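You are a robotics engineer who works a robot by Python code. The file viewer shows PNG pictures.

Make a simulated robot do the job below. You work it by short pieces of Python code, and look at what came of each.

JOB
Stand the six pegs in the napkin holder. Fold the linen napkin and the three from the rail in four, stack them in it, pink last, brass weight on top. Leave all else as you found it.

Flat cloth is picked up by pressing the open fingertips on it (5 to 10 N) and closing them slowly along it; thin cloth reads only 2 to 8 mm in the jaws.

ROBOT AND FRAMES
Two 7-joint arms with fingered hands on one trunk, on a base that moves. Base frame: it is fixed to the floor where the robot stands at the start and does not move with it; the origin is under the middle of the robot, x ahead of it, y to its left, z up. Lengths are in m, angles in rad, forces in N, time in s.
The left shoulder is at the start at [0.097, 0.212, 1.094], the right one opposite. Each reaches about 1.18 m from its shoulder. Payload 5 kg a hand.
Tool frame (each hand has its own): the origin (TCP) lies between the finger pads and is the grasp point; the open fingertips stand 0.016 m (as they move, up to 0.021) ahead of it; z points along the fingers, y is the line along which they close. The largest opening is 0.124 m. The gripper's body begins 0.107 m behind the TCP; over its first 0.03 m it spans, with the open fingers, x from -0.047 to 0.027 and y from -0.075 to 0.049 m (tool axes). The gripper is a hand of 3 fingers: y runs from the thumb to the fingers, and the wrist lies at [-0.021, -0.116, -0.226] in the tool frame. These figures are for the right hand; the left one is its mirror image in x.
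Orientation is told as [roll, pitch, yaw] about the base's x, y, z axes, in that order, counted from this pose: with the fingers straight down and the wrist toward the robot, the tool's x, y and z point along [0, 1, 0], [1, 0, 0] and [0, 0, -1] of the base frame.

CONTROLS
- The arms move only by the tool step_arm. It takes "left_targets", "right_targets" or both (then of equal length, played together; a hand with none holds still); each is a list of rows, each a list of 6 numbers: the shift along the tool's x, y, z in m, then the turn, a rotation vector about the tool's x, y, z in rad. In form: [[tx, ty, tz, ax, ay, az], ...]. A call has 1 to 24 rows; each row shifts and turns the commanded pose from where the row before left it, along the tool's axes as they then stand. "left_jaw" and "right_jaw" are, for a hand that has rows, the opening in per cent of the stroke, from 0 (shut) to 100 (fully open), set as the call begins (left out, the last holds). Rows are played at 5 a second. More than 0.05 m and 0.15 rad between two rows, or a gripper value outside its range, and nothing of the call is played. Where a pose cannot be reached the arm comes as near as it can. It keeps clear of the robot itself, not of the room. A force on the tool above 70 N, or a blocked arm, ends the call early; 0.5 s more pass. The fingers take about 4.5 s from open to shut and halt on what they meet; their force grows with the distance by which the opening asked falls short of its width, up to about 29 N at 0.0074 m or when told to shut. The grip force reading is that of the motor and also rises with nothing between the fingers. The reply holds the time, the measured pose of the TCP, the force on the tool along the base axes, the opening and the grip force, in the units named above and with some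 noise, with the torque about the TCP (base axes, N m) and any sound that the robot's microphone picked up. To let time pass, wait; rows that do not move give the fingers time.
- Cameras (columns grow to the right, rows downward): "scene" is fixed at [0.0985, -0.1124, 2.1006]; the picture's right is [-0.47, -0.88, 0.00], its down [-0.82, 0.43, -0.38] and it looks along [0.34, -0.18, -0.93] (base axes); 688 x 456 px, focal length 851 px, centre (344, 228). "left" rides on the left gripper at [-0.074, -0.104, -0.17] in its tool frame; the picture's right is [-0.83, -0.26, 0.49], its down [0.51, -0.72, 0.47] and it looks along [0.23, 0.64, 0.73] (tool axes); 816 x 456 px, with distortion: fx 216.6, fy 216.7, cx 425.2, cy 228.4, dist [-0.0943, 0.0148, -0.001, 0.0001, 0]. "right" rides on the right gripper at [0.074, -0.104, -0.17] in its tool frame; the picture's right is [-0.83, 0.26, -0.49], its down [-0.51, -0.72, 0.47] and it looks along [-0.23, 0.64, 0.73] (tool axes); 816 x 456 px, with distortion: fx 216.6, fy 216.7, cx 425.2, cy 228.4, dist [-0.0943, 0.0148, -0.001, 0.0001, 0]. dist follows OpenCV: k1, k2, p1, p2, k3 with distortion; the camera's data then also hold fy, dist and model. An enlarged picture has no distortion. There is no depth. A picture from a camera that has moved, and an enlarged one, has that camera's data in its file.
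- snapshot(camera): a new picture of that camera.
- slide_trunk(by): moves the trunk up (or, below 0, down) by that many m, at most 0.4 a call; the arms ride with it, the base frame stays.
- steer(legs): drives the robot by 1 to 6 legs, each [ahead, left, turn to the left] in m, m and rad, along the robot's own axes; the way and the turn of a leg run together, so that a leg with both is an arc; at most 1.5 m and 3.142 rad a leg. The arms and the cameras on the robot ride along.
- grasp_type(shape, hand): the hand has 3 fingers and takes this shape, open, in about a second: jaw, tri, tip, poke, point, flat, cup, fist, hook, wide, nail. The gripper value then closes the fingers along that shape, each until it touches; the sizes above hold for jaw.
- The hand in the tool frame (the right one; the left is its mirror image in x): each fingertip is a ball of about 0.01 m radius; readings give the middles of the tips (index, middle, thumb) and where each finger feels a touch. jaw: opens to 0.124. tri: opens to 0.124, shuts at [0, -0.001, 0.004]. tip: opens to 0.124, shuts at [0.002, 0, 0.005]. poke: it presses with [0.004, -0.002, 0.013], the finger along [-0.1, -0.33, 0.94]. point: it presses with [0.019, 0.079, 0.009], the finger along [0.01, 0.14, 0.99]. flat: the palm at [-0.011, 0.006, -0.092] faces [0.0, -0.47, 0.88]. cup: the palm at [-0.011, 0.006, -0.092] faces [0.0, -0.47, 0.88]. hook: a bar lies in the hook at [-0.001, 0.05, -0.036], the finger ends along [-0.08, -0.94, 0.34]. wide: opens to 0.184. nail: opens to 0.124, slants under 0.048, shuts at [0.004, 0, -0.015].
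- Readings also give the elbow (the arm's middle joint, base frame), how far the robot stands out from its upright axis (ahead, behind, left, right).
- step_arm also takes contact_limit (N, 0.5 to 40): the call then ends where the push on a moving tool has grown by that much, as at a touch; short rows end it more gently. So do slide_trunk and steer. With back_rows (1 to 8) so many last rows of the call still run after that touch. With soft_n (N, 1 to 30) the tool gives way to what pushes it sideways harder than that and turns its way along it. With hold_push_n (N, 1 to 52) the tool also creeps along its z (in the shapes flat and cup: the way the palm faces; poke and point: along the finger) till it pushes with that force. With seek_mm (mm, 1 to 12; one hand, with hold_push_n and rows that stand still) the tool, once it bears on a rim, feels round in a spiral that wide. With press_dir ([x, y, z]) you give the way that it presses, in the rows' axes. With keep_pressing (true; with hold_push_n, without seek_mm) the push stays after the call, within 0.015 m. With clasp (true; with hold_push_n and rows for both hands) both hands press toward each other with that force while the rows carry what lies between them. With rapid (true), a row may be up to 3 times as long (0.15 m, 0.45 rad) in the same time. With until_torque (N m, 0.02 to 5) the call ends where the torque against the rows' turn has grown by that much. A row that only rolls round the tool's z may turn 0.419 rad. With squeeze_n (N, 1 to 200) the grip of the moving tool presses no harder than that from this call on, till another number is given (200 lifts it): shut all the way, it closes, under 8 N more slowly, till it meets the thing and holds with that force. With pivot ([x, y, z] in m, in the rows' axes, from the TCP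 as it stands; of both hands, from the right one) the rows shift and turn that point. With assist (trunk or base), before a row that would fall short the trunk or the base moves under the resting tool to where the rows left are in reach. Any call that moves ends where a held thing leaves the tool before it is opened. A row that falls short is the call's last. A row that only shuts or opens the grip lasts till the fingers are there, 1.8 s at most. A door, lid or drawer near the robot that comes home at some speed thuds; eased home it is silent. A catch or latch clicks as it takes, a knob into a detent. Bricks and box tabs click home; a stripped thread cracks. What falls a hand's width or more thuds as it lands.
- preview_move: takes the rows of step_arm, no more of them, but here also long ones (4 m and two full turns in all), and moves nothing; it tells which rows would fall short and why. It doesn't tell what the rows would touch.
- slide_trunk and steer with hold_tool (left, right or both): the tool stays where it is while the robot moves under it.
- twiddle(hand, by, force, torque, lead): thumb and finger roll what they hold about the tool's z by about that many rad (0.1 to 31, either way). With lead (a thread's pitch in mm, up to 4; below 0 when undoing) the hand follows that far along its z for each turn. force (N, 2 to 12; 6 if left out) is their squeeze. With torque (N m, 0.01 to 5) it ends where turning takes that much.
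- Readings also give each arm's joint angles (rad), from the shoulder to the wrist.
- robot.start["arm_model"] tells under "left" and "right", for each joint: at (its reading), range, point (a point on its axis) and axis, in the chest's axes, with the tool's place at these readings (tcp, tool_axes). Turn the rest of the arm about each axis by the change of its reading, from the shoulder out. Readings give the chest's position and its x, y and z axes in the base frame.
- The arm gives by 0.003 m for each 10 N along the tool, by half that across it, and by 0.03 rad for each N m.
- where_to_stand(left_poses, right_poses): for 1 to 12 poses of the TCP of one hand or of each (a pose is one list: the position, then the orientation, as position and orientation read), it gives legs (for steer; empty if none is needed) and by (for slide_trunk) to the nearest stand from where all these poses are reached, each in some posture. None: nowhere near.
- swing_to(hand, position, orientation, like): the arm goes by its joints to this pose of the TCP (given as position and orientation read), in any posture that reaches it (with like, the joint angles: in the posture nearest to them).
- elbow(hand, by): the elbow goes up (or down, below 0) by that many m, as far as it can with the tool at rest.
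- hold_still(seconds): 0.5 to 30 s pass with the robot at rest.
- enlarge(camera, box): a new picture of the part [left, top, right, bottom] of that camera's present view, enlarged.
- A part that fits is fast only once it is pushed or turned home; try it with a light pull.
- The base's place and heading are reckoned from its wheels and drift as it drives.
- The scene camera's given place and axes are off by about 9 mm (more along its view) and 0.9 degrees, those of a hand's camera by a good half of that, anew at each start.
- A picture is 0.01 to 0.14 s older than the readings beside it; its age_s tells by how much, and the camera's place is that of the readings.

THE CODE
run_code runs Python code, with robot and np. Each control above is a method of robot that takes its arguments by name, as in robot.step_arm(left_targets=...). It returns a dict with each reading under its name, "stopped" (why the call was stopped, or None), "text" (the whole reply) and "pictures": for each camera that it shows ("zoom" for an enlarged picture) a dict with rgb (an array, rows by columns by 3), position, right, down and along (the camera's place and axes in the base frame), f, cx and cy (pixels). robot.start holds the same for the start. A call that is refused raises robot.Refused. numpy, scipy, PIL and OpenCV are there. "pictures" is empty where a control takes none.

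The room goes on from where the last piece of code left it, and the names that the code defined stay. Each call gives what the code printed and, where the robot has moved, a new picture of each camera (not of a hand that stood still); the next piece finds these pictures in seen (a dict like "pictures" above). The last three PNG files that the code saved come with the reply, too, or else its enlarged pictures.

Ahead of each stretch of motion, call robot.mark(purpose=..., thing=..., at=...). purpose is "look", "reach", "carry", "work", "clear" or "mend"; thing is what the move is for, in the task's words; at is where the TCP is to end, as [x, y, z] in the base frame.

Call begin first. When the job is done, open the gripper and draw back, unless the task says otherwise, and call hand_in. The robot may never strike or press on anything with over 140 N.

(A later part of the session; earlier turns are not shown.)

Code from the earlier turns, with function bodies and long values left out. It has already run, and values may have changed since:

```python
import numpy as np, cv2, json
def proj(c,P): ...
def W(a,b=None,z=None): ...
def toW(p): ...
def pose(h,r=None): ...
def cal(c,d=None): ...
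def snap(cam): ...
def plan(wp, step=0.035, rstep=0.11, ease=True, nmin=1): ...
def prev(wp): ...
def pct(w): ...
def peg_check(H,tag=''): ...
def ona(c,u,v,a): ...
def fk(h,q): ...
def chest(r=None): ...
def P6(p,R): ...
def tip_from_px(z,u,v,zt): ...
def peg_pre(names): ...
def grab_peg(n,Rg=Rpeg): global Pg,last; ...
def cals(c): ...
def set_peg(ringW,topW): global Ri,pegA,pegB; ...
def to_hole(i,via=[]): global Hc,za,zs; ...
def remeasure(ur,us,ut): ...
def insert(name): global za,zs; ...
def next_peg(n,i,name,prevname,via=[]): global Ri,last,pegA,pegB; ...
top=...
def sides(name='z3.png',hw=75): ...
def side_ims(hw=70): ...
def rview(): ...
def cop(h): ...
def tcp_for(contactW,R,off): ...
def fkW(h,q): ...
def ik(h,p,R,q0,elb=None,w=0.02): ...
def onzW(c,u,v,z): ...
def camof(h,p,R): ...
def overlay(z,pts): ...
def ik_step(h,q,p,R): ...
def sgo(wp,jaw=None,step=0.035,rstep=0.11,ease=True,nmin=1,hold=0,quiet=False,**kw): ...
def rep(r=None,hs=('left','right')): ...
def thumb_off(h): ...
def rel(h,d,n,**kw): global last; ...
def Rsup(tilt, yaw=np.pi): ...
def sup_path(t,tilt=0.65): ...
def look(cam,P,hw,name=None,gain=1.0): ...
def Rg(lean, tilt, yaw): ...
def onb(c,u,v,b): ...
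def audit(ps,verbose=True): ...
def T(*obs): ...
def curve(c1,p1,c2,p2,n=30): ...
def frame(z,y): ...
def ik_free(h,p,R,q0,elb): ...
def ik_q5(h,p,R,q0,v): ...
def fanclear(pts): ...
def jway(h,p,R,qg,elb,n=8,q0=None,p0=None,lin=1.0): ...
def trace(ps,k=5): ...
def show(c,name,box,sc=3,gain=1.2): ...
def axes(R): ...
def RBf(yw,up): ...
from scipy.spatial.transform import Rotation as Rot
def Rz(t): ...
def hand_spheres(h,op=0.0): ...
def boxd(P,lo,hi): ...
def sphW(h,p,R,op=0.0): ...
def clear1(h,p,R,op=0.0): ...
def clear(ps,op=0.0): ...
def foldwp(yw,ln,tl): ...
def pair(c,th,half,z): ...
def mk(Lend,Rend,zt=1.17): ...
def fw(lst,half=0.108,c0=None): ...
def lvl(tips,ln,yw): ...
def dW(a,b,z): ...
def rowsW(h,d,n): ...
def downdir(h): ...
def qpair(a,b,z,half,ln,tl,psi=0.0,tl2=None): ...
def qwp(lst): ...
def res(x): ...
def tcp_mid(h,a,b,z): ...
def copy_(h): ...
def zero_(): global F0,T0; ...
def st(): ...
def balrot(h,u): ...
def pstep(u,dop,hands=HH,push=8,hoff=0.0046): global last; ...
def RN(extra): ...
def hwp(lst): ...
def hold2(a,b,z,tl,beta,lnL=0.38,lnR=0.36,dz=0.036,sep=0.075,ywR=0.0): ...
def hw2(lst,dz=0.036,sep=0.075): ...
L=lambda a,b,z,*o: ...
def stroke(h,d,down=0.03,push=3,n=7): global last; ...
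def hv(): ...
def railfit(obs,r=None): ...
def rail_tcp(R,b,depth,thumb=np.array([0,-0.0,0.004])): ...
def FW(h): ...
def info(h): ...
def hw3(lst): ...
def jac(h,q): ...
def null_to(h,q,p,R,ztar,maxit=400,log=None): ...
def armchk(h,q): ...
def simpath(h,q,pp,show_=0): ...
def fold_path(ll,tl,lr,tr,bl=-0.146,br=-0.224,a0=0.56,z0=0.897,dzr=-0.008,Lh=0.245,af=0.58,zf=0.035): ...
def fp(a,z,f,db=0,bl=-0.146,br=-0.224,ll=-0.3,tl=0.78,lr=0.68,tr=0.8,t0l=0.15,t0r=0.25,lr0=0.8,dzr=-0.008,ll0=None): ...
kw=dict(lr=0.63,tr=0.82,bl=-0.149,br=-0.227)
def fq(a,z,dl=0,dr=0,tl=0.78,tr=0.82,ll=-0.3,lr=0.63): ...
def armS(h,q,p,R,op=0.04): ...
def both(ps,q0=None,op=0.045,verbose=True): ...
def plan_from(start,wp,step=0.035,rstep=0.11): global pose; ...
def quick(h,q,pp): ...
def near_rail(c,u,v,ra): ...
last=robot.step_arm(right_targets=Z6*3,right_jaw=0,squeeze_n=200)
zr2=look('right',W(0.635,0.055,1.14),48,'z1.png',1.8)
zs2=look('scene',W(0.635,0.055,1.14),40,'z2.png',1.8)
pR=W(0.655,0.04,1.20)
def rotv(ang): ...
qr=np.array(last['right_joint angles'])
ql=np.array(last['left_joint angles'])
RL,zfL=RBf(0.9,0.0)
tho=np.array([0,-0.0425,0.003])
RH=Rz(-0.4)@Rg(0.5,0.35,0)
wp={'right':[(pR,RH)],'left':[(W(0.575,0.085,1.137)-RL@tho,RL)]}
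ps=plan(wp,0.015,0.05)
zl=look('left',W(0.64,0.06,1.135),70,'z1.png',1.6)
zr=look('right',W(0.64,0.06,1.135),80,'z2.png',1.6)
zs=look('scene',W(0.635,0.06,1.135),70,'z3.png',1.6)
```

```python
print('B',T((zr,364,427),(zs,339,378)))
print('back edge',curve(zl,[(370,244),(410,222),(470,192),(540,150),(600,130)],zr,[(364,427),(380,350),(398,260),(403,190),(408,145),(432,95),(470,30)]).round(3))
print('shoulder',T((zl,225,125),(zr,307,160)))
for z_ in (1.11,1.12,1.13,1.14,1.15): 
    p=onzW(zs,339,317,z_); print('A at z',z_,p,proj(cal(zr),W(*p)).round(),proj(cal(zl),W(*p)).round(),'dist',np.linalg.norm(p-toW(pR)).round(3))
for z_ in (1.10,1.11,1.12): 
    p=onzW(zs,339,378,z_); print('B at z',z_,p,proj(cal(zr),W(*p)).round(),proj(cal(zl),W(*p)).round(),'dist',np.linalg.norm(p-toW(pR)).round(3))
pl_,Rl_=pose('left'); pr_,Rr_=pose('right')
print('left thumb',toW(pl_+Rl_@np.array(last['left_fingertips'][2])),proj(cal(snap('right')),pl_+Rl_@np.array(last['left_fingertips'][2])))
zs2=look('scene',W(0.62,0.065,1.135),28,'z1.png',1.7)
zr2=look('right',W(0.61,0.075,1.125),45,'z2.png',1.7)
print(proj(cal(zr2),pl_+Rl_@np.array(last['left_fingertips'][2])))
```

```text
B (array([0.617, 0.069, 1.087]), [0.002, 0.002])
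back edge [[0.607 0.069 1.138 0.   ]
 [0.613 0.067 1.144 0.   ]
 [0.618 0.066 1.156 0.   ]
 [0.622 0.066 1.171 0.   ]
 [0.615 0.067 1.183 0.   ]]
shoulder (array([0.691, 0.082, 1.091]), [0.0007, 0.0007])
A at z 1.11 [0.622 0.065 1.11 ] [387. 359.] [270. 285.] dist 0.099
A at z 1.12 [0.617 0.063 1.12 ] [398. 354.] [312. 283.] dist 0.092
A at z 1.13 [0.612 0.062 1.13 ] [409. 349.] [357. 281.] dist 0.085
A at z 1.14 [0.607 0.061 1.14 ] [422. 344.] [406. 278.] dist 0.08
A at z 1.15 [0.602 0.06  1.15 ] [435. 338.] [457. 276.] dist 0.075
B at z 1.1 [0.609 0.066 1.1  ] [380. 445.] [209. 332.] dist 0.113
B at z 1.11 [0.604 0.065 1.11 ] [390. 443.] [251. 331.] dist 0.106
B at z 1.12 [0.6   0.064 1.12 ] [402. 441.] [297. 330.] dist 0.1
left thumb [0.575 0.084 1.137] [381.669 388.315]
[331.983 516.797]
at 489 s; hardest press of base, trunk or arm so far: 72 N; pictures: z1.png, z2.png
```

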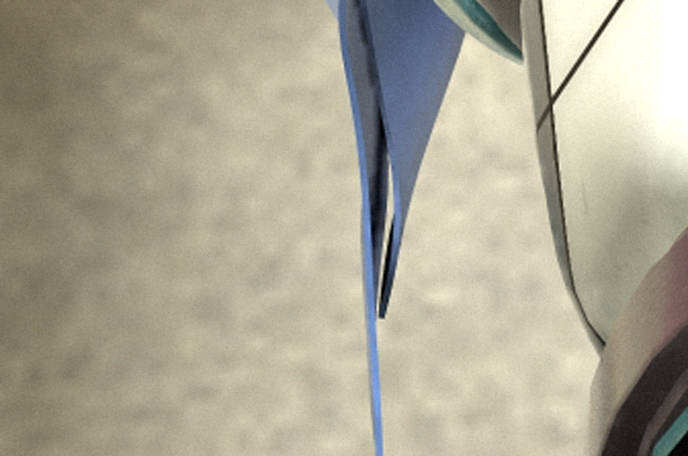

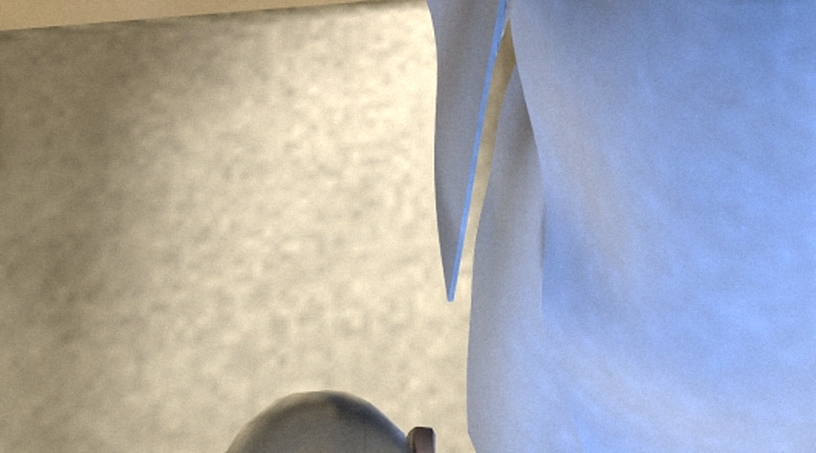

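```python
tho2=np.array([0,-0.0335,0.003])
wp={'left':[(W(0.590,0.056,1.135)-RL@np.array([0,-0.037,0.003]),RL),(W(0.606,0.047,1.134)-RL@tho2,RL),(W(0.628,0.049,1.134)-RL@tho2,RL)]}
ps=plan(wp,0.008); both(ps,op=0.045)
sgo(wp,step=0.008,jaw={'left':pct(0.045)},hold=1); st()
zl=look('left',W(0.64,0.06,1.135),70,'z1.png',1.6)
zr=look('right',W(0.635,0.065,1.135),60,'z2.png',1.6)
zs=look('scene',W(0.63,0.065,1.135),45,'z3.png',1.6)
```

```text
left fan 0.658 board 0.104 cab 0.289 lim 0.27 |q6| 0.99 dq -0.02 elb [0.15 0.41 0.89] q [ 0.37  0.04 -0.78  2.11 -0.93 -0.99  2.38]
  arms apart 0.030@10 of 11
audit left fan 0.658 cab 0.215 limit 0.27 elbow end [0.15 0.41 0.89] q [ 0.37  0.04 -0.78  2.11 -0.93 -0.99  2.38]
l W [0.647 0.077 1.134] rpy [-1.566 -0.003  0.895] F [-0.4  0.2  0.2] Tb 0.01 open 0.0449 g 0.1 elb [0.15 0.41 0.89] t 491.9
   r [0.655 0.04  1.2  ] [-0.5 -0.1 -0.2] [-0.28  -0.108] open 0.0000 g 28.9 |   l [0.647 0.077 1.134] [-0.5 -0.1  0.3] [-0.058  0.475] open 0.0449 g 0.1 |None
at 492 s; hardest press of base, trunk or arm so far: 72 N; pictures: scene, left, z1.png, z2.png, z3.png
```

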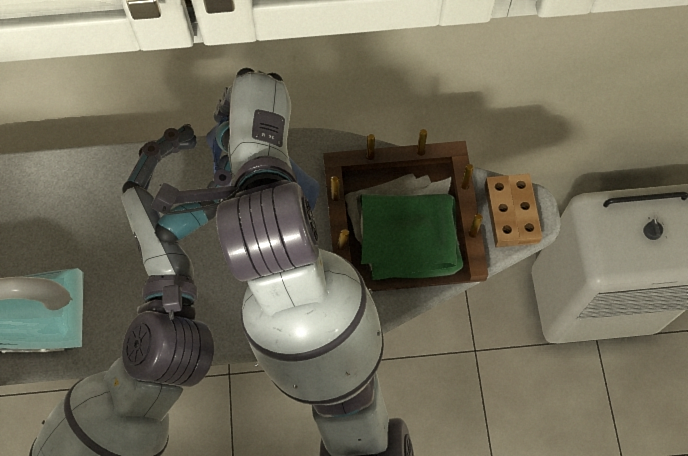

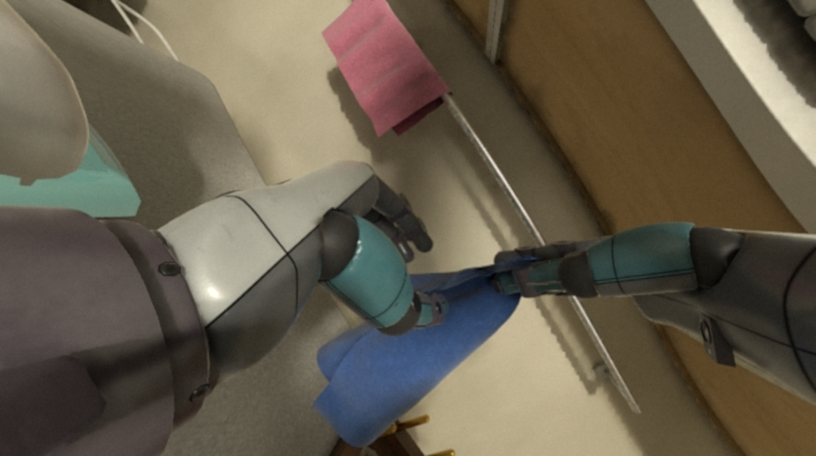

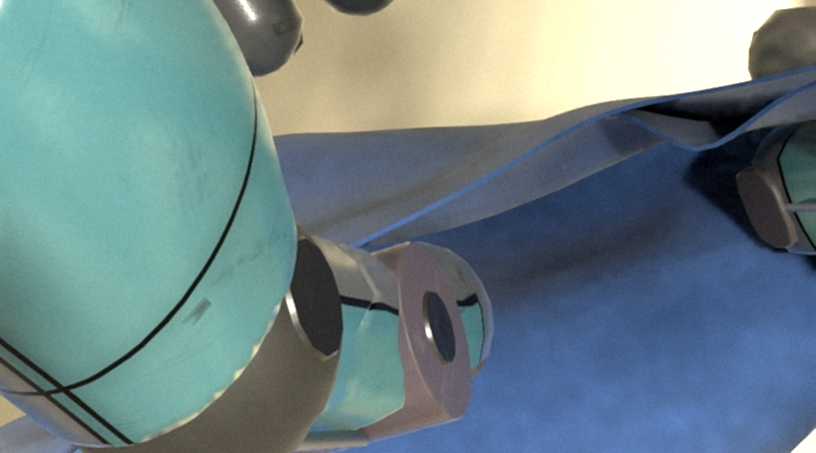

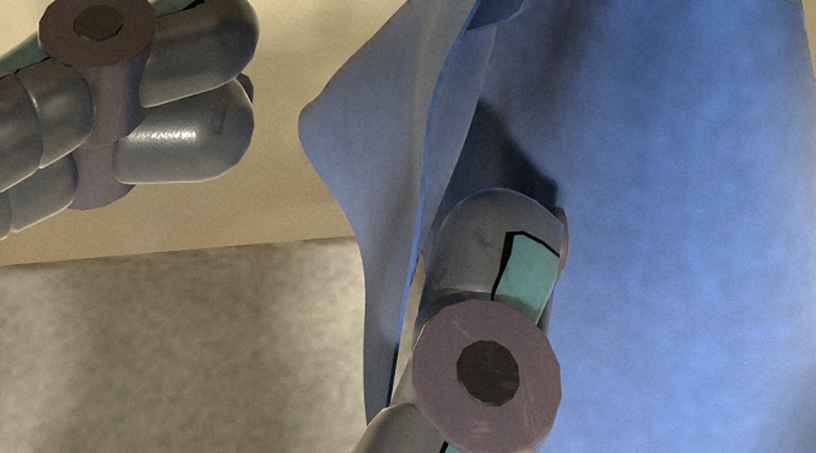

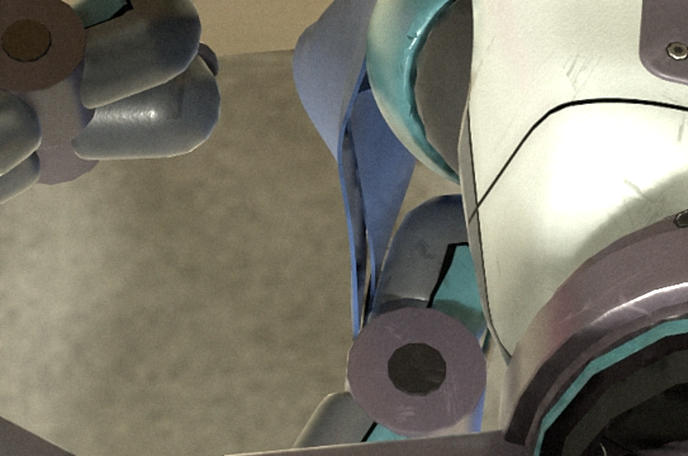

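```python
robot.mark(purpose='work',thing='blue napkin',at=W(0.644,0.076,1.135).tolist())
sgo({'left':[(W(0.644,0.076,1.135),RL)]},nmin=8,jaw={'left':0},hold=6,squeeze_n=200); st(); print(last['left_fingertips'])
zl=look('left',W(0.64,0.07,1.14),60,'z1.png',1.6)
zr=look('right',W(0.635,0.07,1.135),55,'z2.png',1.6)
zs=look('scene',W(0.63,0.07,1.135),45,'z3.png',1.6)
```

```text
audit left fan 0.664 cab 0.215 limit 0.40 elbow end [0.14 0.41 0.89] q [ 0.37  0.03 -0.78  2.11 -0.93 -0.99  2.38]
l W [0.643 0.075 1.135] rpy [-1.571  0.003  0.897] F [-0.1  0.2  0.1] Tb -0.03 open 0.0 g 29.2 elb [0.14 0.41 0.89] t 497.1
   r [0.655 0.04  1.2  ] [-0.5 -0.  -0.3] [-0.189 -0.066] open 0.0000 g 29.2 |   l [0.643 0.075 1.135] [-0.2 -0.1  0.2] [0.059 0.677] open 0.0000 g 29.2 |None
[[-0.0074, 0.0037, 0.0047], [0.0179, 0.0009, 0.0041], [0.0011, -0.0109, 0.0032]]
at 497 s; hardest press of base, trunk or arm so far: 72 N; pictures: scene, left, z1.png, z2.png, z3.png
```

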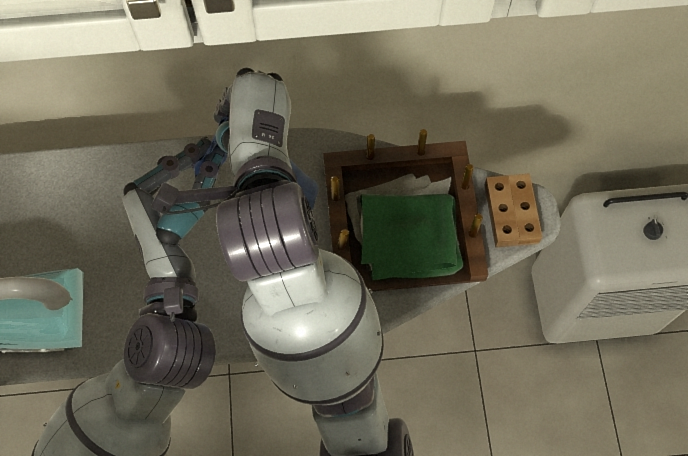

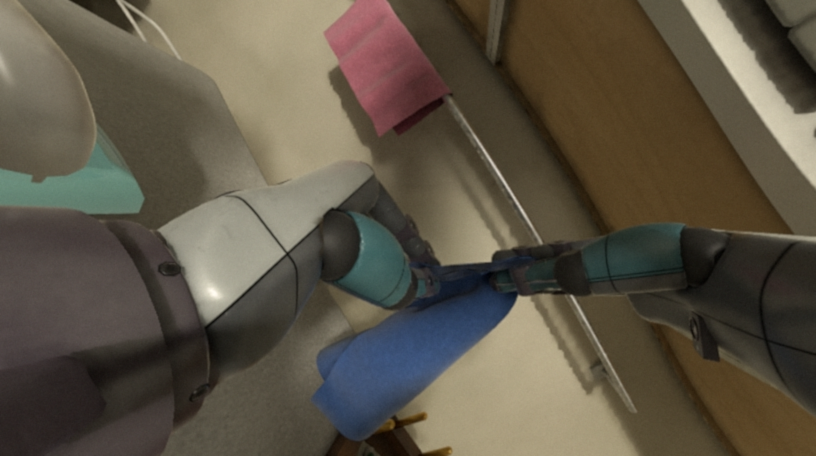

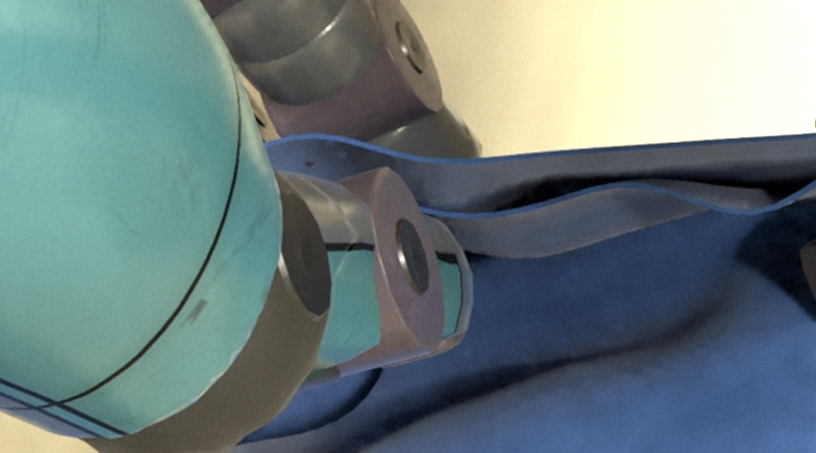

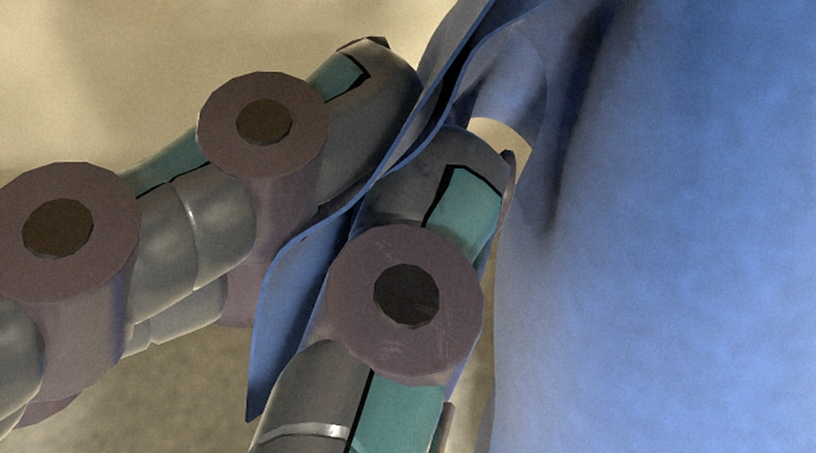

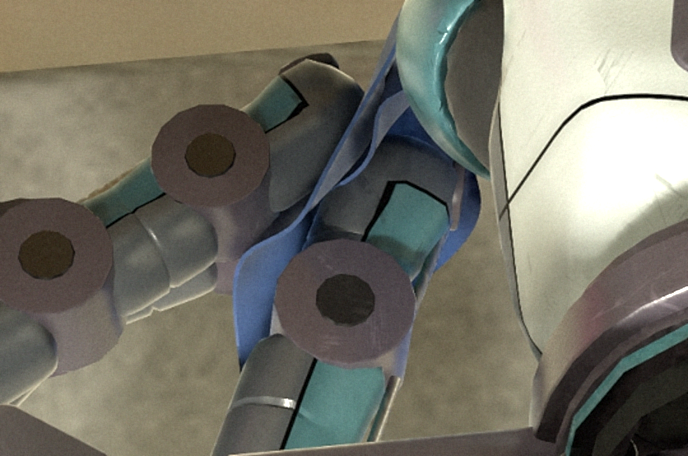

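```python
wp={'left':[(W(0.636,0.088,1.148),Rz(0.55)@Rg(-1.2,0.08,0)),(W(0.628,0.099,1.170),Rz(0.2)@Rg(-0.72,0.15,0)),(W(0.62,0.104,1.186),Rg(-0.3,0.15,0))],
    'right':[(W(0.646,0.036,1.195),Rz(-0.25)@Rg(0.62,0.32,0)),(W(0.632,0.031,1.187),Rz(-0.1)@Rg(0.75,0.28,0)),(W(0.62,0.031,1.18),Rg(0.85,0.25,0))]}
ps=plan(wp,0.02,0.09); q=both(ps,op=0); clear(ps); audit(ps)
print([round(float(np.linalg.norm(a[0]-b[0])),3) for a,b in zip(ps['left'],ps['right'])])
P=[fp(0.57,1.197,0,0.18),fp(0.555,1.197,0,0.08),fp(0.575,1.155,0,0.012),fp(0.70,1.03,0.1,0.005),fp(0.617,0.975,0.72,0,**kw),fp(0.585,0.94,1,0,**kw)]
ps2=plan_from({h:wp[h][-1] for h in wp},hw3(P),0.02); both(ps2,q,op=0)
```

```text
left fan 0.672 board 0.053 cab 0.067 lim 0.21 |q6| 1.00 dq -0.13 elb [0.44 0.55 1.11] q [ 1.18  0.32 -0.9   2.19  0.47 -1.79  1.28]
  right fan 0.364 board 0.088 cab 0.106 lim 0.10 |q6| 1.55 dq -0.06 elb [ 0.22 -0.11  0.92] q [ 0.51  0.21  0.27  2.26  0.98 -1.55  0.51]
  arms apart 0.032@15 of 18
clear left peg 0.219@0 wall 0.258@0 wt 0.265@0 iron 0.136@0 board 0.190@0 rail 0.166@17 cab 0.037@17 back 0.272@12 n 18
clear right peg 0.223@17 wall 0.272@17 wt 0.299@17 iron 0.305@17 board 0.281@17 rail 0.148@0 cab 0.040@0 back 0.257@0 n 18
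hands apart 0.032@15
audit left fan 0.672 cab 0.048 limit 0.21 elbow end [0.44 0.55 1.11] q [ 1.18  0.32 -0.9   2.19  0.47 -1.79  1.28]
audit right fan 0.364 cab 0.065 limit 0.10 elbow end [ 0.22 -0.11  0.92] q [ 0.51  0.21  0.27  2.26  0.98 -1.55  0.51]
[0.074, 0.073, 0.072, 0.071, 0.071, 0.071, 0.07, 0.069, 0.068, 0.068, 0.069, 0.07, 0.07, 0.07, 0.071, 0.071, 0.073, 0.073]
  left fan 0.473 board 0.042 cab 0.072 lim 0.06 |q6| 1.42 dq -0.11 elb [0.39 0.38 1.03] q [ 1.03 -0.01 -1.66  1.67 -0.64 -1.47  1.76]
  right fan 0.203 board 0.027 cab 0.114 lim 0.20 |q6| 1.29 dq -0.11 elb [ 0.08 -0.07  0.88] q [ 0.22  0.08  0.81  1.79  1.54 -1.29 -0.86]
  arms apart 0.033@0 of 32
at 497 s; hardest press of base, trunk or arm so far: 72 N; pictures: none, as the robot has not moved
```

```python
def ironclr(h,q):
    pts=toW(fkW(h,q)[2])
    Cc=np.array([pts[3]+(pts[5]-pts[3])*t for t in np.linspace(0,1,7)]); r=np.array([.085,.08,.085,.085,.075,.055,.058])
    return min((boxd(Cc,[0.47,0.287,0.87],[0.61,0.55,0.95])-r).min(),(boxd(Cc,[0.51,0.30,0.87],[0.57,0.52,1.01])-r).min())
def ironpath(h,q,pp):
    o=[]
    for p,R in pp: q=ik_step(h,q,p,R); o.append(ironclr(h,q))
    return round(min(o),3),int(np.argmin(o)),q
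m,i,q1=ironpath('left',np.array(last['left_joint angles']),ps['left']); print(m,i); print(ironpath('left',q1,ps2['left'])[:2])
if m>0.025:
    robot.mark(purpose='work',thing='blue napkin',at=W(0.62,0.104,1.186).tolist())
    sgo(wp,step=0.02,rstep=0.09,hold=2); st()
    zl=look('left',W(0.61,0.06,1.03),85,'z1.png',1.4)
    zr=look('right',W(0.61,0.06,1.03),100,'z2.png',1.4)
    zs=look('scene',W(0.62,0.06,1.08),90,'z3.png',1.5)
```

```text
0.039 15
(np.float64(0.016), 26)
audit left fan 0.672 cab 0.048 limit 0.21 elbow end [0.44 0.55 1.11] q [ 1.18  0.32 -0.9   2.19  0.47 -1.79  1.28]
audit right fan 0.364 cab 0.065 limit 0.10 elbow end [ 0.22 -0.11  0.92] q [ 0.51  0.21  0.27  2.26  0.98 -1.55  0.51]
l W [0.62  0.103 1.186] rpy [-0.296 -0.149  0.003] F [-0.5 -6.  -0.8] Tb -0.04 open 0.0 g 29.3 elb [0.45 0.56 1.14] t 501.6
r W [0.62  0.032 1.18 ] rpy [ 0.848 -0.244 -0.002] F [0.4 5.8 0.6] Tb 0.01 open 0.0 g 29.2 elb [ 0.22 -0.11  0.92] t 501.6
   r [0.62  0.032 1.18 ] [-0.2  5.5  0.8] [ 0.002 -0.07 ] open 0.0000 g 29.2 |   l [0.62  0.103 1.186] [-0.6 -6.2 -0.7] [-0.044 -0.189] open 0.0000 g 29.3 |None
at 502 s; hardest press of base, trunk or arm so far: 72 N; pictures: scene, right, left, z1.png, z2.png, z3.png
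```

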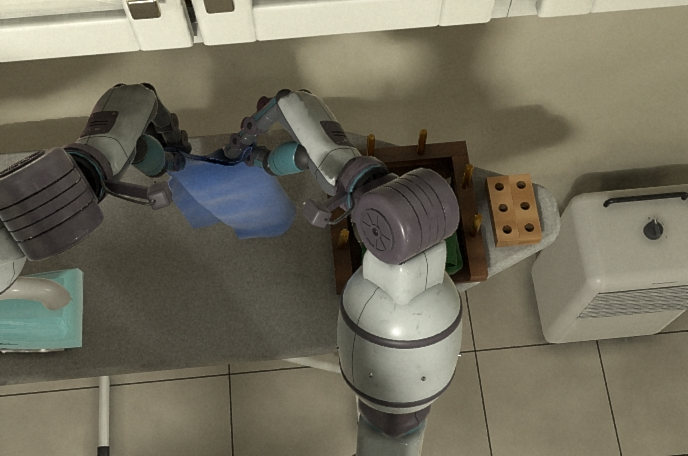

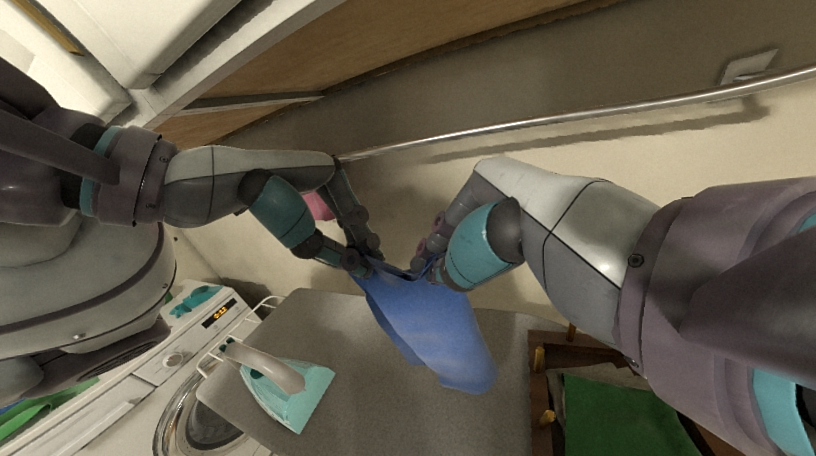

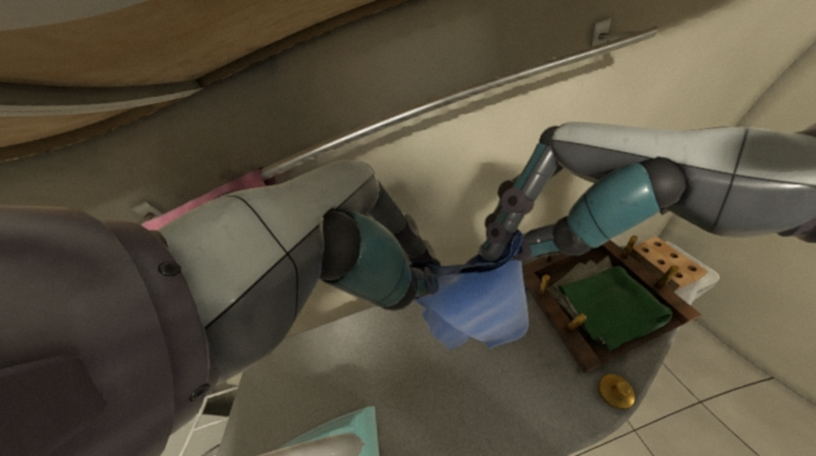

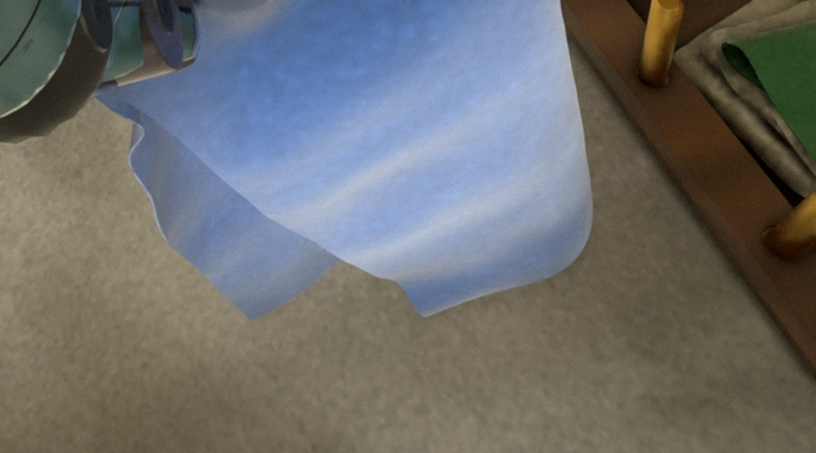

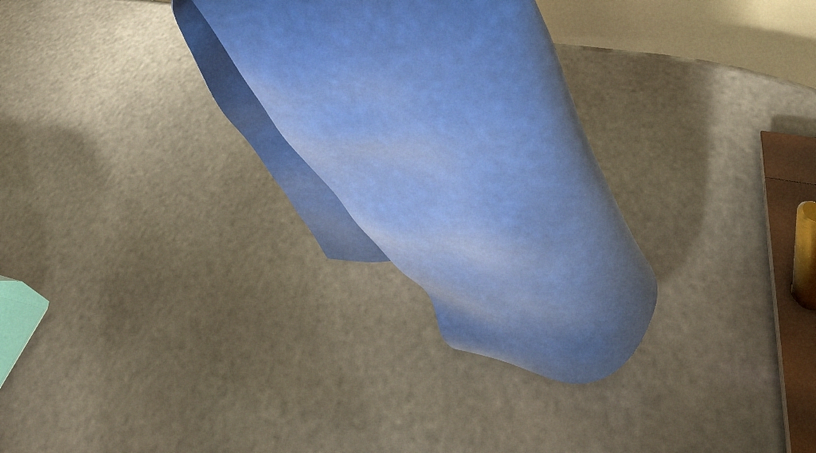

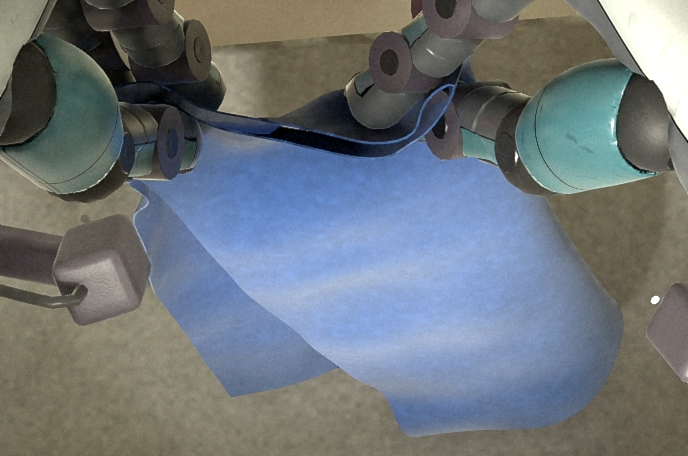

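```python
print('back corner',T((zl,252,320),(zr,328,259),(zs,232,397)))
print('front corner',T((zl,425,317),(zr,452,348),(zs,410,437)))
pl=[(470,300),(520,286),(560,272),(583,248),(592,205),(583,130),(566,30)]
pr=[(452,348),(500,358),(545,376),(585,383),(620,370),(645,335),(657,295),(640,250),(600,170),(560,60),(537,0)]
pS_=[(410,437),(470,431),(540,428),(580,410),(610,370),(624,320),(605,280),(570,230),(545,195)]
print(curve(zl,pl,zs,pS_).round(3)); print(curve(zl,pl,zr,pr).round(3))
print('front hem',curve(zl,[(160,120),(220,175),(270,217),(340,260),(395,281)],zr,[(197,0),(245,80),(285,140),(335,195),(390,260),(428,292),(452,348)]).round(3))
print('back hem',curve(zl,[(130,160),(152,195),(168,240),(210,280)],zr,[(172,5),(195,55),(222,110),(255,150),(290,205),(328,259)]).round(3))
print('back bottom',curve(zl,[(280,302),(310,283),(335,265)],zs,[(232,397),(270,392),(305,381),(338,368)]).round(3))
print(last['right_fingertips'],last['left_fingertips'])
zs2=look('scene',W(0.62,0.06,1.18),55,'z1.png',1.6)
```

```text
back corner (array([0.618, 0.121, 0.948]), [0.0007, 0.0015, 0.0021])
front corner (array([0.602, 0.056, 0.937]), [0.0009, 0.002, 0.0028])
[[ 0.608  0.035  0.916  0.   ]
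 [ 0.605  0.015  0.922  0.   ]
 [ 0.602 -0.     0.934  0.   ]
 [ 0.606 -0.012  0.938  0.   ]
 [ 0.618 -0.023  0.942  0.   ]
 [ 0.634 -0.027  0.973  0.   ]
 [ 0.627 -0.011  1.07   0.   ]]
[[ 0.598  0.04   0.956  0.   ]
 [ 0.592  0.023  0.97   0.   ]
 [ 0.593  0.006  0.966  0.   ]
 [ 0.6   -0.007  0.959  0.   ]
 [ 0.613 -0.019  0.959  0.   ]
 [ 0.63  -0.024  0.985  0.   ]
 [ 0.625 -0.01   1.074  0.   ]]
front hem [[0.612 0.113 1.132 0.   ]
 [0.608 0.105 1.098 0.   ]
 [0.606 0.097 1.065 0.   ]
 [0.608 0.081 1.007 0.   ]
 [0.609 0.063 0.967 0.   ]]
back hem [[0.611 0.125 1.119 0.   ]
 [0.61  0.125 1.097 0.   ]
 [0.617 0.131 1.05  0.   ]
 [0.618 0.127 1.003 0.   ]]
back bottom [[0.636 0.111 0.904 0.   ]
 [0.636 0.095 0.913 0.   ]
 [0.636 0.082 0.924 0.   ]]
[[0.009, -0.0035, 0.0027], [-0.0171, 0.0127, 0.0071], [-0.0099, -0.0029, 0.0011]] [[-0.0074, 0.0037, 0.0047], [0.0179, 0.0009, 0.0041], [0.0011, -0.0109, 0.0032]]
at 502 s; hardest press of base, trunk or arm so far: 72 N; pictures: z1.png
```

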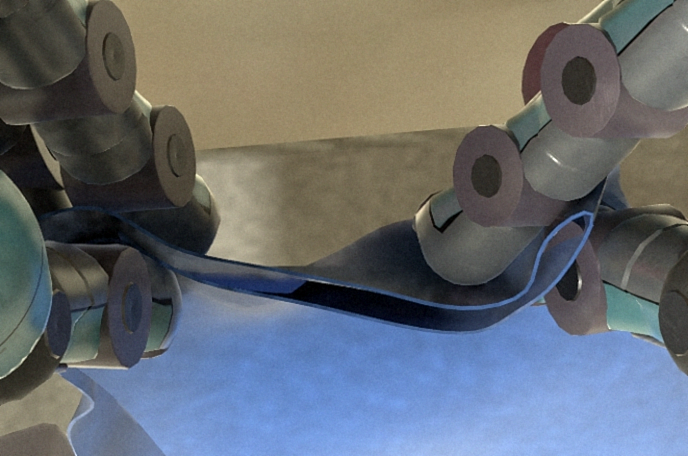

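```python
wp=hw3([((0.62,0.098,1.191),(-0.3,0.15,0),(0.62,0.038,1.177),(0.85,0.25,0))])
ps=plan(wp,0.003); clear(ps)
sgo(wp,step=0.003,hold=3); st()
zl=look('left',W(0.61,0.06,1.03),85,'z1.png',1.4)
zr=look('right',W(0.61,0.06,1.03),100,'z2.png',1.4)
zs=look('scene',W(0.62,0.06,1.08),90,'z3.png',1.5)
```

```text
clear left peg 0.277@0 wall 0.319@0 wt 0.348@0 iron 0.246@0 board 0.293@0 rail 0.166@3 cab 0.032@3 back 0.274@3 n 4
clear right peg 0.223@0 wall 0.272@3 wt 0.298@3 iron 0.297@3 board 0.278@3 rail 0.171@0 cab 0.090@0 back 0.273@0 n 4
hands apart 0.020@3
audit left fan 0.698 cab 0.044 limit 0.24 elbow end [0.45 0.56 1.14] q [ 1.26  0.35 -0.98  2.19  0.53 -1.76  1.36]
audit right fan 0.363 cab 0.104 limit 0.25 elbow end [ 0.22 -0.11  0.92] q [ 0.5   0.21  0.25  2.27  0.96 -1.54  0.51]
l W [0.621 0.099 1.192] rpy [-0.304 -0.149  0.005] F [-0.1 -0.5 -0.5] Tb -0.04 open 0.0 g 29.1 elb [0.45 0.56 1.14] t 503.5
r W [0.62  0.036 1.177] rpy [ 0.848 -0.253 -0.002] F [-0.3  0.9  0.3] Tb -0.01 open 0.0 g 29.3 elb [ 0.21 -0.11  0.92] t 503.5
   r [0.62  0.036 1.177] [-0.8  0.5  0.5] [ 0.068 -0.006] open 0.0000 g 29.3 |   l [0.621 0.099 1.192] [-0.2 -0.7 -0.4] [-0.067 -0.034] open 0.0000 g 29.1 |None
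at 504 s; hardest press of base, trunk or arm so far: 72 N; pictures: scene, right, left, z1.png, z2.png, z3.png
```

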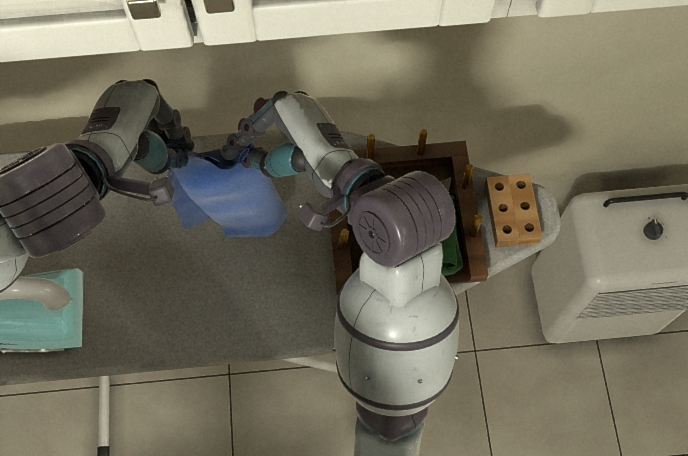

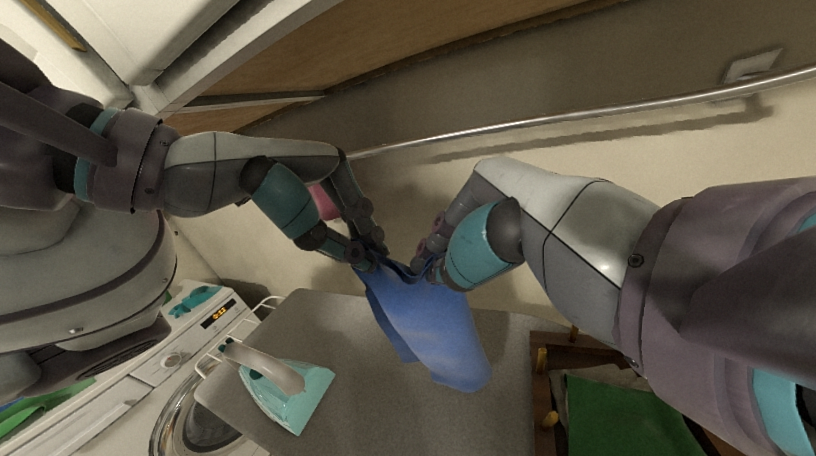

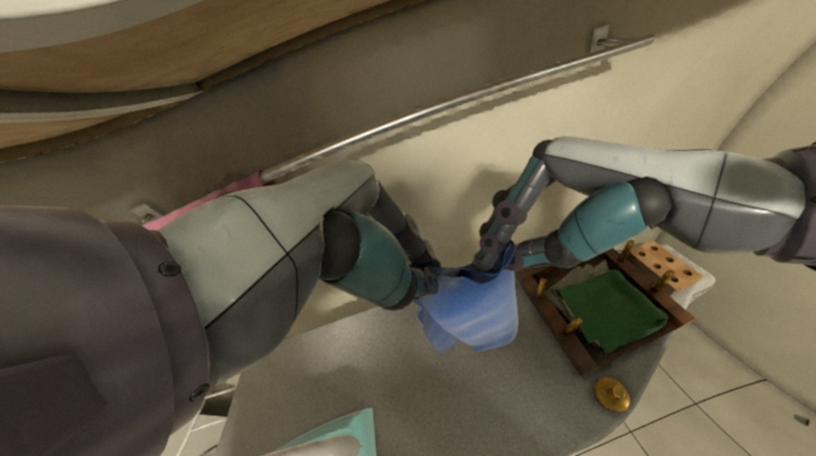

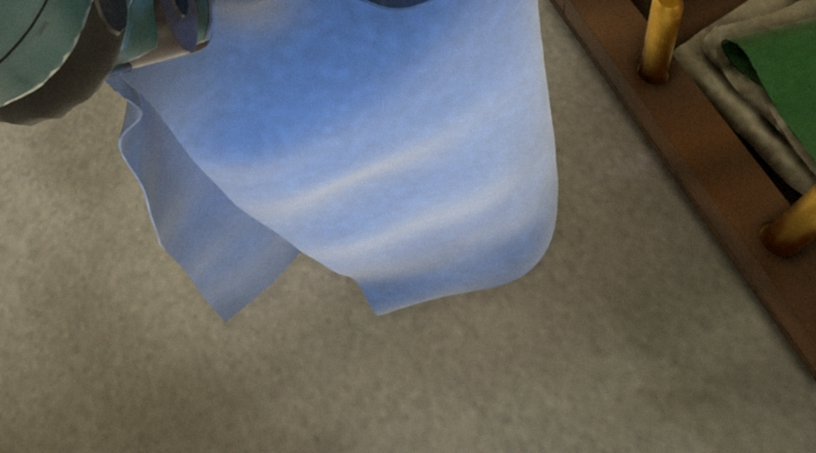

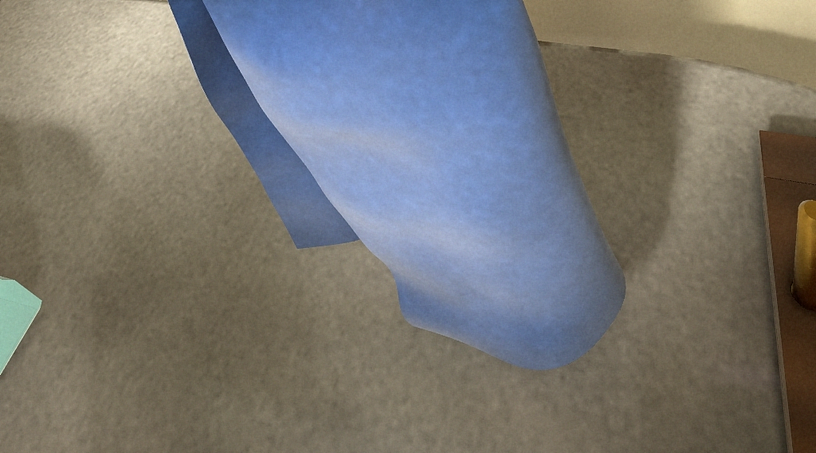

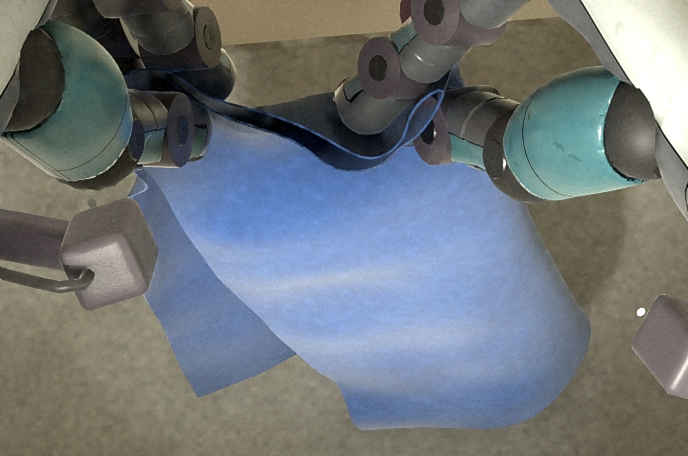

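```python
print('back corner',T((zl,227,321),(zr,297,248),(zs,198,397)))
print('front corner',T((zl,377,315),(zr,408,324),(zs,360,429)))
def lay(a,z,tl,tr,dz=0.0,bl=0.104,br=0.038,ll=-0.3,lr=0.8): return ((a,bl,z+dz/2),(ll,tl,0),(a,br,z-dz/2),(lr,tr,0))
P=[lay(0.72,1.175,0.35,0.4,0.012),lay(0.765,1.15,0.45,0.45,0.01),lay(0.755,1.115,0.45,0.45,0.008),lay(0.70,1.07,0.45,0.45,0.006),lay(0.60,0.985,0.55,0.55,0.003),lay(0.525,0.918,0.75,0.75,0,lr=0.7)]
wp=hw3(P); ps=plan(wp,0.02); clear(ps)
ql=np.array(last['left_joint angles']); qr=np.array(last['right_joint angles'])
for ez in [1.14,1.22,1.28]:
    q1=null_to('left',ql,*pose('left'),ez) if ez>1.15 else ql
    print(ez,ironpath('left',q1,ps['left'])[:2]); both(ps,{'left':q1,'right':qr},op=0)
print(prev(wp)['text'][:200])
```

```text
back corner (array([0.616, 0.132, 0.956]), [0.001, 0.0014, 0.0024])
front corner (array([0.604, 0.075, 0.943]), [0.0015, 0.0018, 0.0032])
clear left peg 0.171@21 wall 0.163@25 wt 0.175@25 iron 0.102@24 board 0.021@25 rail 0.053@7 cab 0.027@4 back 0.146@7 n 26
clear right peg 0.059@20 wall 0.060@23 wt 0.035@24 iron 0.228@25 board 0.021@25 rail 0.059@7 cab 0.092@0 back 0.138@7 n 26
hands apart 0.023@0
1.14 (np.float64(0.051), 14)
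  left fan 0.704 board 0.073 cab 0.027 lim 0.27 |q6| 1.28 dq -0.10 elb [0.25 0.63 0.98] q [ 0.69  0.53 -1.44  2.16 -0.84 -1.28  1.63]
  right fan 0.368 board 0.048 cab 0.089 lim 0.26 |q6| 0.82 dq -0.12 elb [-0.09 -0.01  0.9 ] q [-0.16 -0.    0.29  2.14  1.42 -0.82 -0.76]
  arms apart 0.023@0 of 26
1.22 (np.float64(0.063), 18)
  left fan 0.704 board 0.078 cab 0.027 lim 0.32 |q6| 1.27 dq -0.10 elb [0.32 0.63 1.03] q [ 0.92  0.53 -1.68  2.16 -0.78 -1.43  1.78]
  right fan 0.368 board 0.048 cab 0.089 lim 0.26 |q6| 0.82 dq -0.12 elb [-0.09 -0.01  0.9 ] q [-0.16 -0.    0.29  2.14  1.42 -0.82 -0.76]
  arms apart 0.023@0 of 26
1.28 (np.float64(0.065), 21)
  left fan 0.704 board 0.075 cab 0.027 lim 0.32 |q6| 1.24 dq -0.09 elb [0.37 0.62 1.06] q [ 1.07  0.51 -1.84  2.16 -0.72 -1.53  1.89]
  right fan 0.368 board 0.048 cab 0.089 lim 0.26 |q6| 0.82 dq -0.12 elb [-0.09 -0.01  0.9 ] q [-0.16 -0.    0.29  2.14  1.42 -0.82 -0.76]
  arms apart 0.023@0 of 26
every row is in reach
left fingertips at the last pose, as now bent (base frame): [[0.525, -0.12, 0.918], [0.538, -0.098, 0.911], [0.52, -0.108, 0.907]]
right fingertips at the last pose, as now bent (base frame): [[0.497, -0.161, 0.918], [0.513, -0.187, 0.915], [0.498, -0.178, 0.91]]
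every row is in reach
left fingertips at the last pose, as now bent (base frame): [[0.525, -0.12, 0.918], [0.538, -0.098, 0.911], [0.52, -0.108, 0.907]]
right fingertips at the last pose, as now bent
at 504 s; hardest press of base, trunk or arm so far: 72 N; pictures: scene
```

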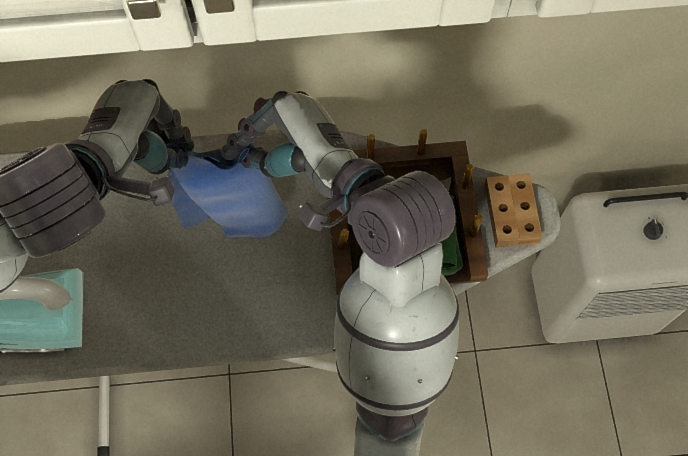

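```python
P=[lay(0.72,1.172,0.35,0.4,0.012),lay(0.775,1.142,0.45,0.45,0.01),lay(0.765,1.122,0.45,0.45,0.01),lay(0.725,1.10,0.45,0.45,0.008),lay(0.62,1.0,0.55,0.55,0.004),lay(0.527,0.918,0.75,0.75,0,lr=0.7)]
wp=hw3(P); ps=plan(wp,0.018); clear(ps); print(ironpath('left',ql,ps['left'])[:2])
robot.mark(purpose='mend',thing='blue napkin',at=W(0.527,0.038,0.918).tolist())
sgo(wp,step=0.018); st()
top('scene',(0.63,0.07),(0.16,0.14),z=0.882,res=0.0004,name='z1.png',gain=1.6)
zl=look('left',W(0.63,0.07,0.885),80,'z2.png',1.5)
zr=look('right',W(0.63,0.07,0.885),90,'z3.png',1.5)
```

```text
clear left peg 0.171@24 wall 0.163@28 wt 0.175@28 iron 0.101@27 board 0.021@28 rail 0.051@8 cab 0.030@4 back 0.136@9 n 29
clear right peg 0.059@23 wall 0.059@26 wt 0.034@27 iron 0.228@28 board 0.021@28 rail 0.057@8 cab 0.092@0 back 0.129@9 n 29
hands apart 0.023@0
(np.float64(0.052), 16)
audit left fan 0.637 cab 0.027 limit 0.27 elbow end [0.25 0.63 0.98] q [ 0.69  0.53 -1.44  2.16 -0.84 -1.27  1.63]
audit right fan 0.367 cab 0.092 limit 0.26 elbow end [-0.09 -0.01  0.9 ] q [-0.15 -0.    0.29  2.14  1.42 -0.82 -0.75]
l W [0.527 0.104 0.917] rpy [-0.3   -0.752 -0.005] F [-0.2 -3.   0.1] Tb 0.01 open 0.0 g 28.8 elb [0.25 0.63 0.98] t 510.8
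r W [0.527 0.038 0.918] rpy [ 0.703 -0.747  0.001] F [0.1 3.3 0.1] Tb 0.02 open 0.0 g 29.4 elb [-0.11 -0.11  0.91] t 510.8
   r [0.527 0.038 0.918] [-0.4  3.   0.3] [-0.021 -0.002] open 0.0000 g 29.4 |   l [0.527 0.104 0.917] [-0.3 -3.3  0.2] [-0.13   0.586] open 0.0000 g 28.8 |None
at 511 s; hardest press of base, trunk or arm so far: 72 N; pictures: scene, right, left, z1.png, z2.png, z3.png
```

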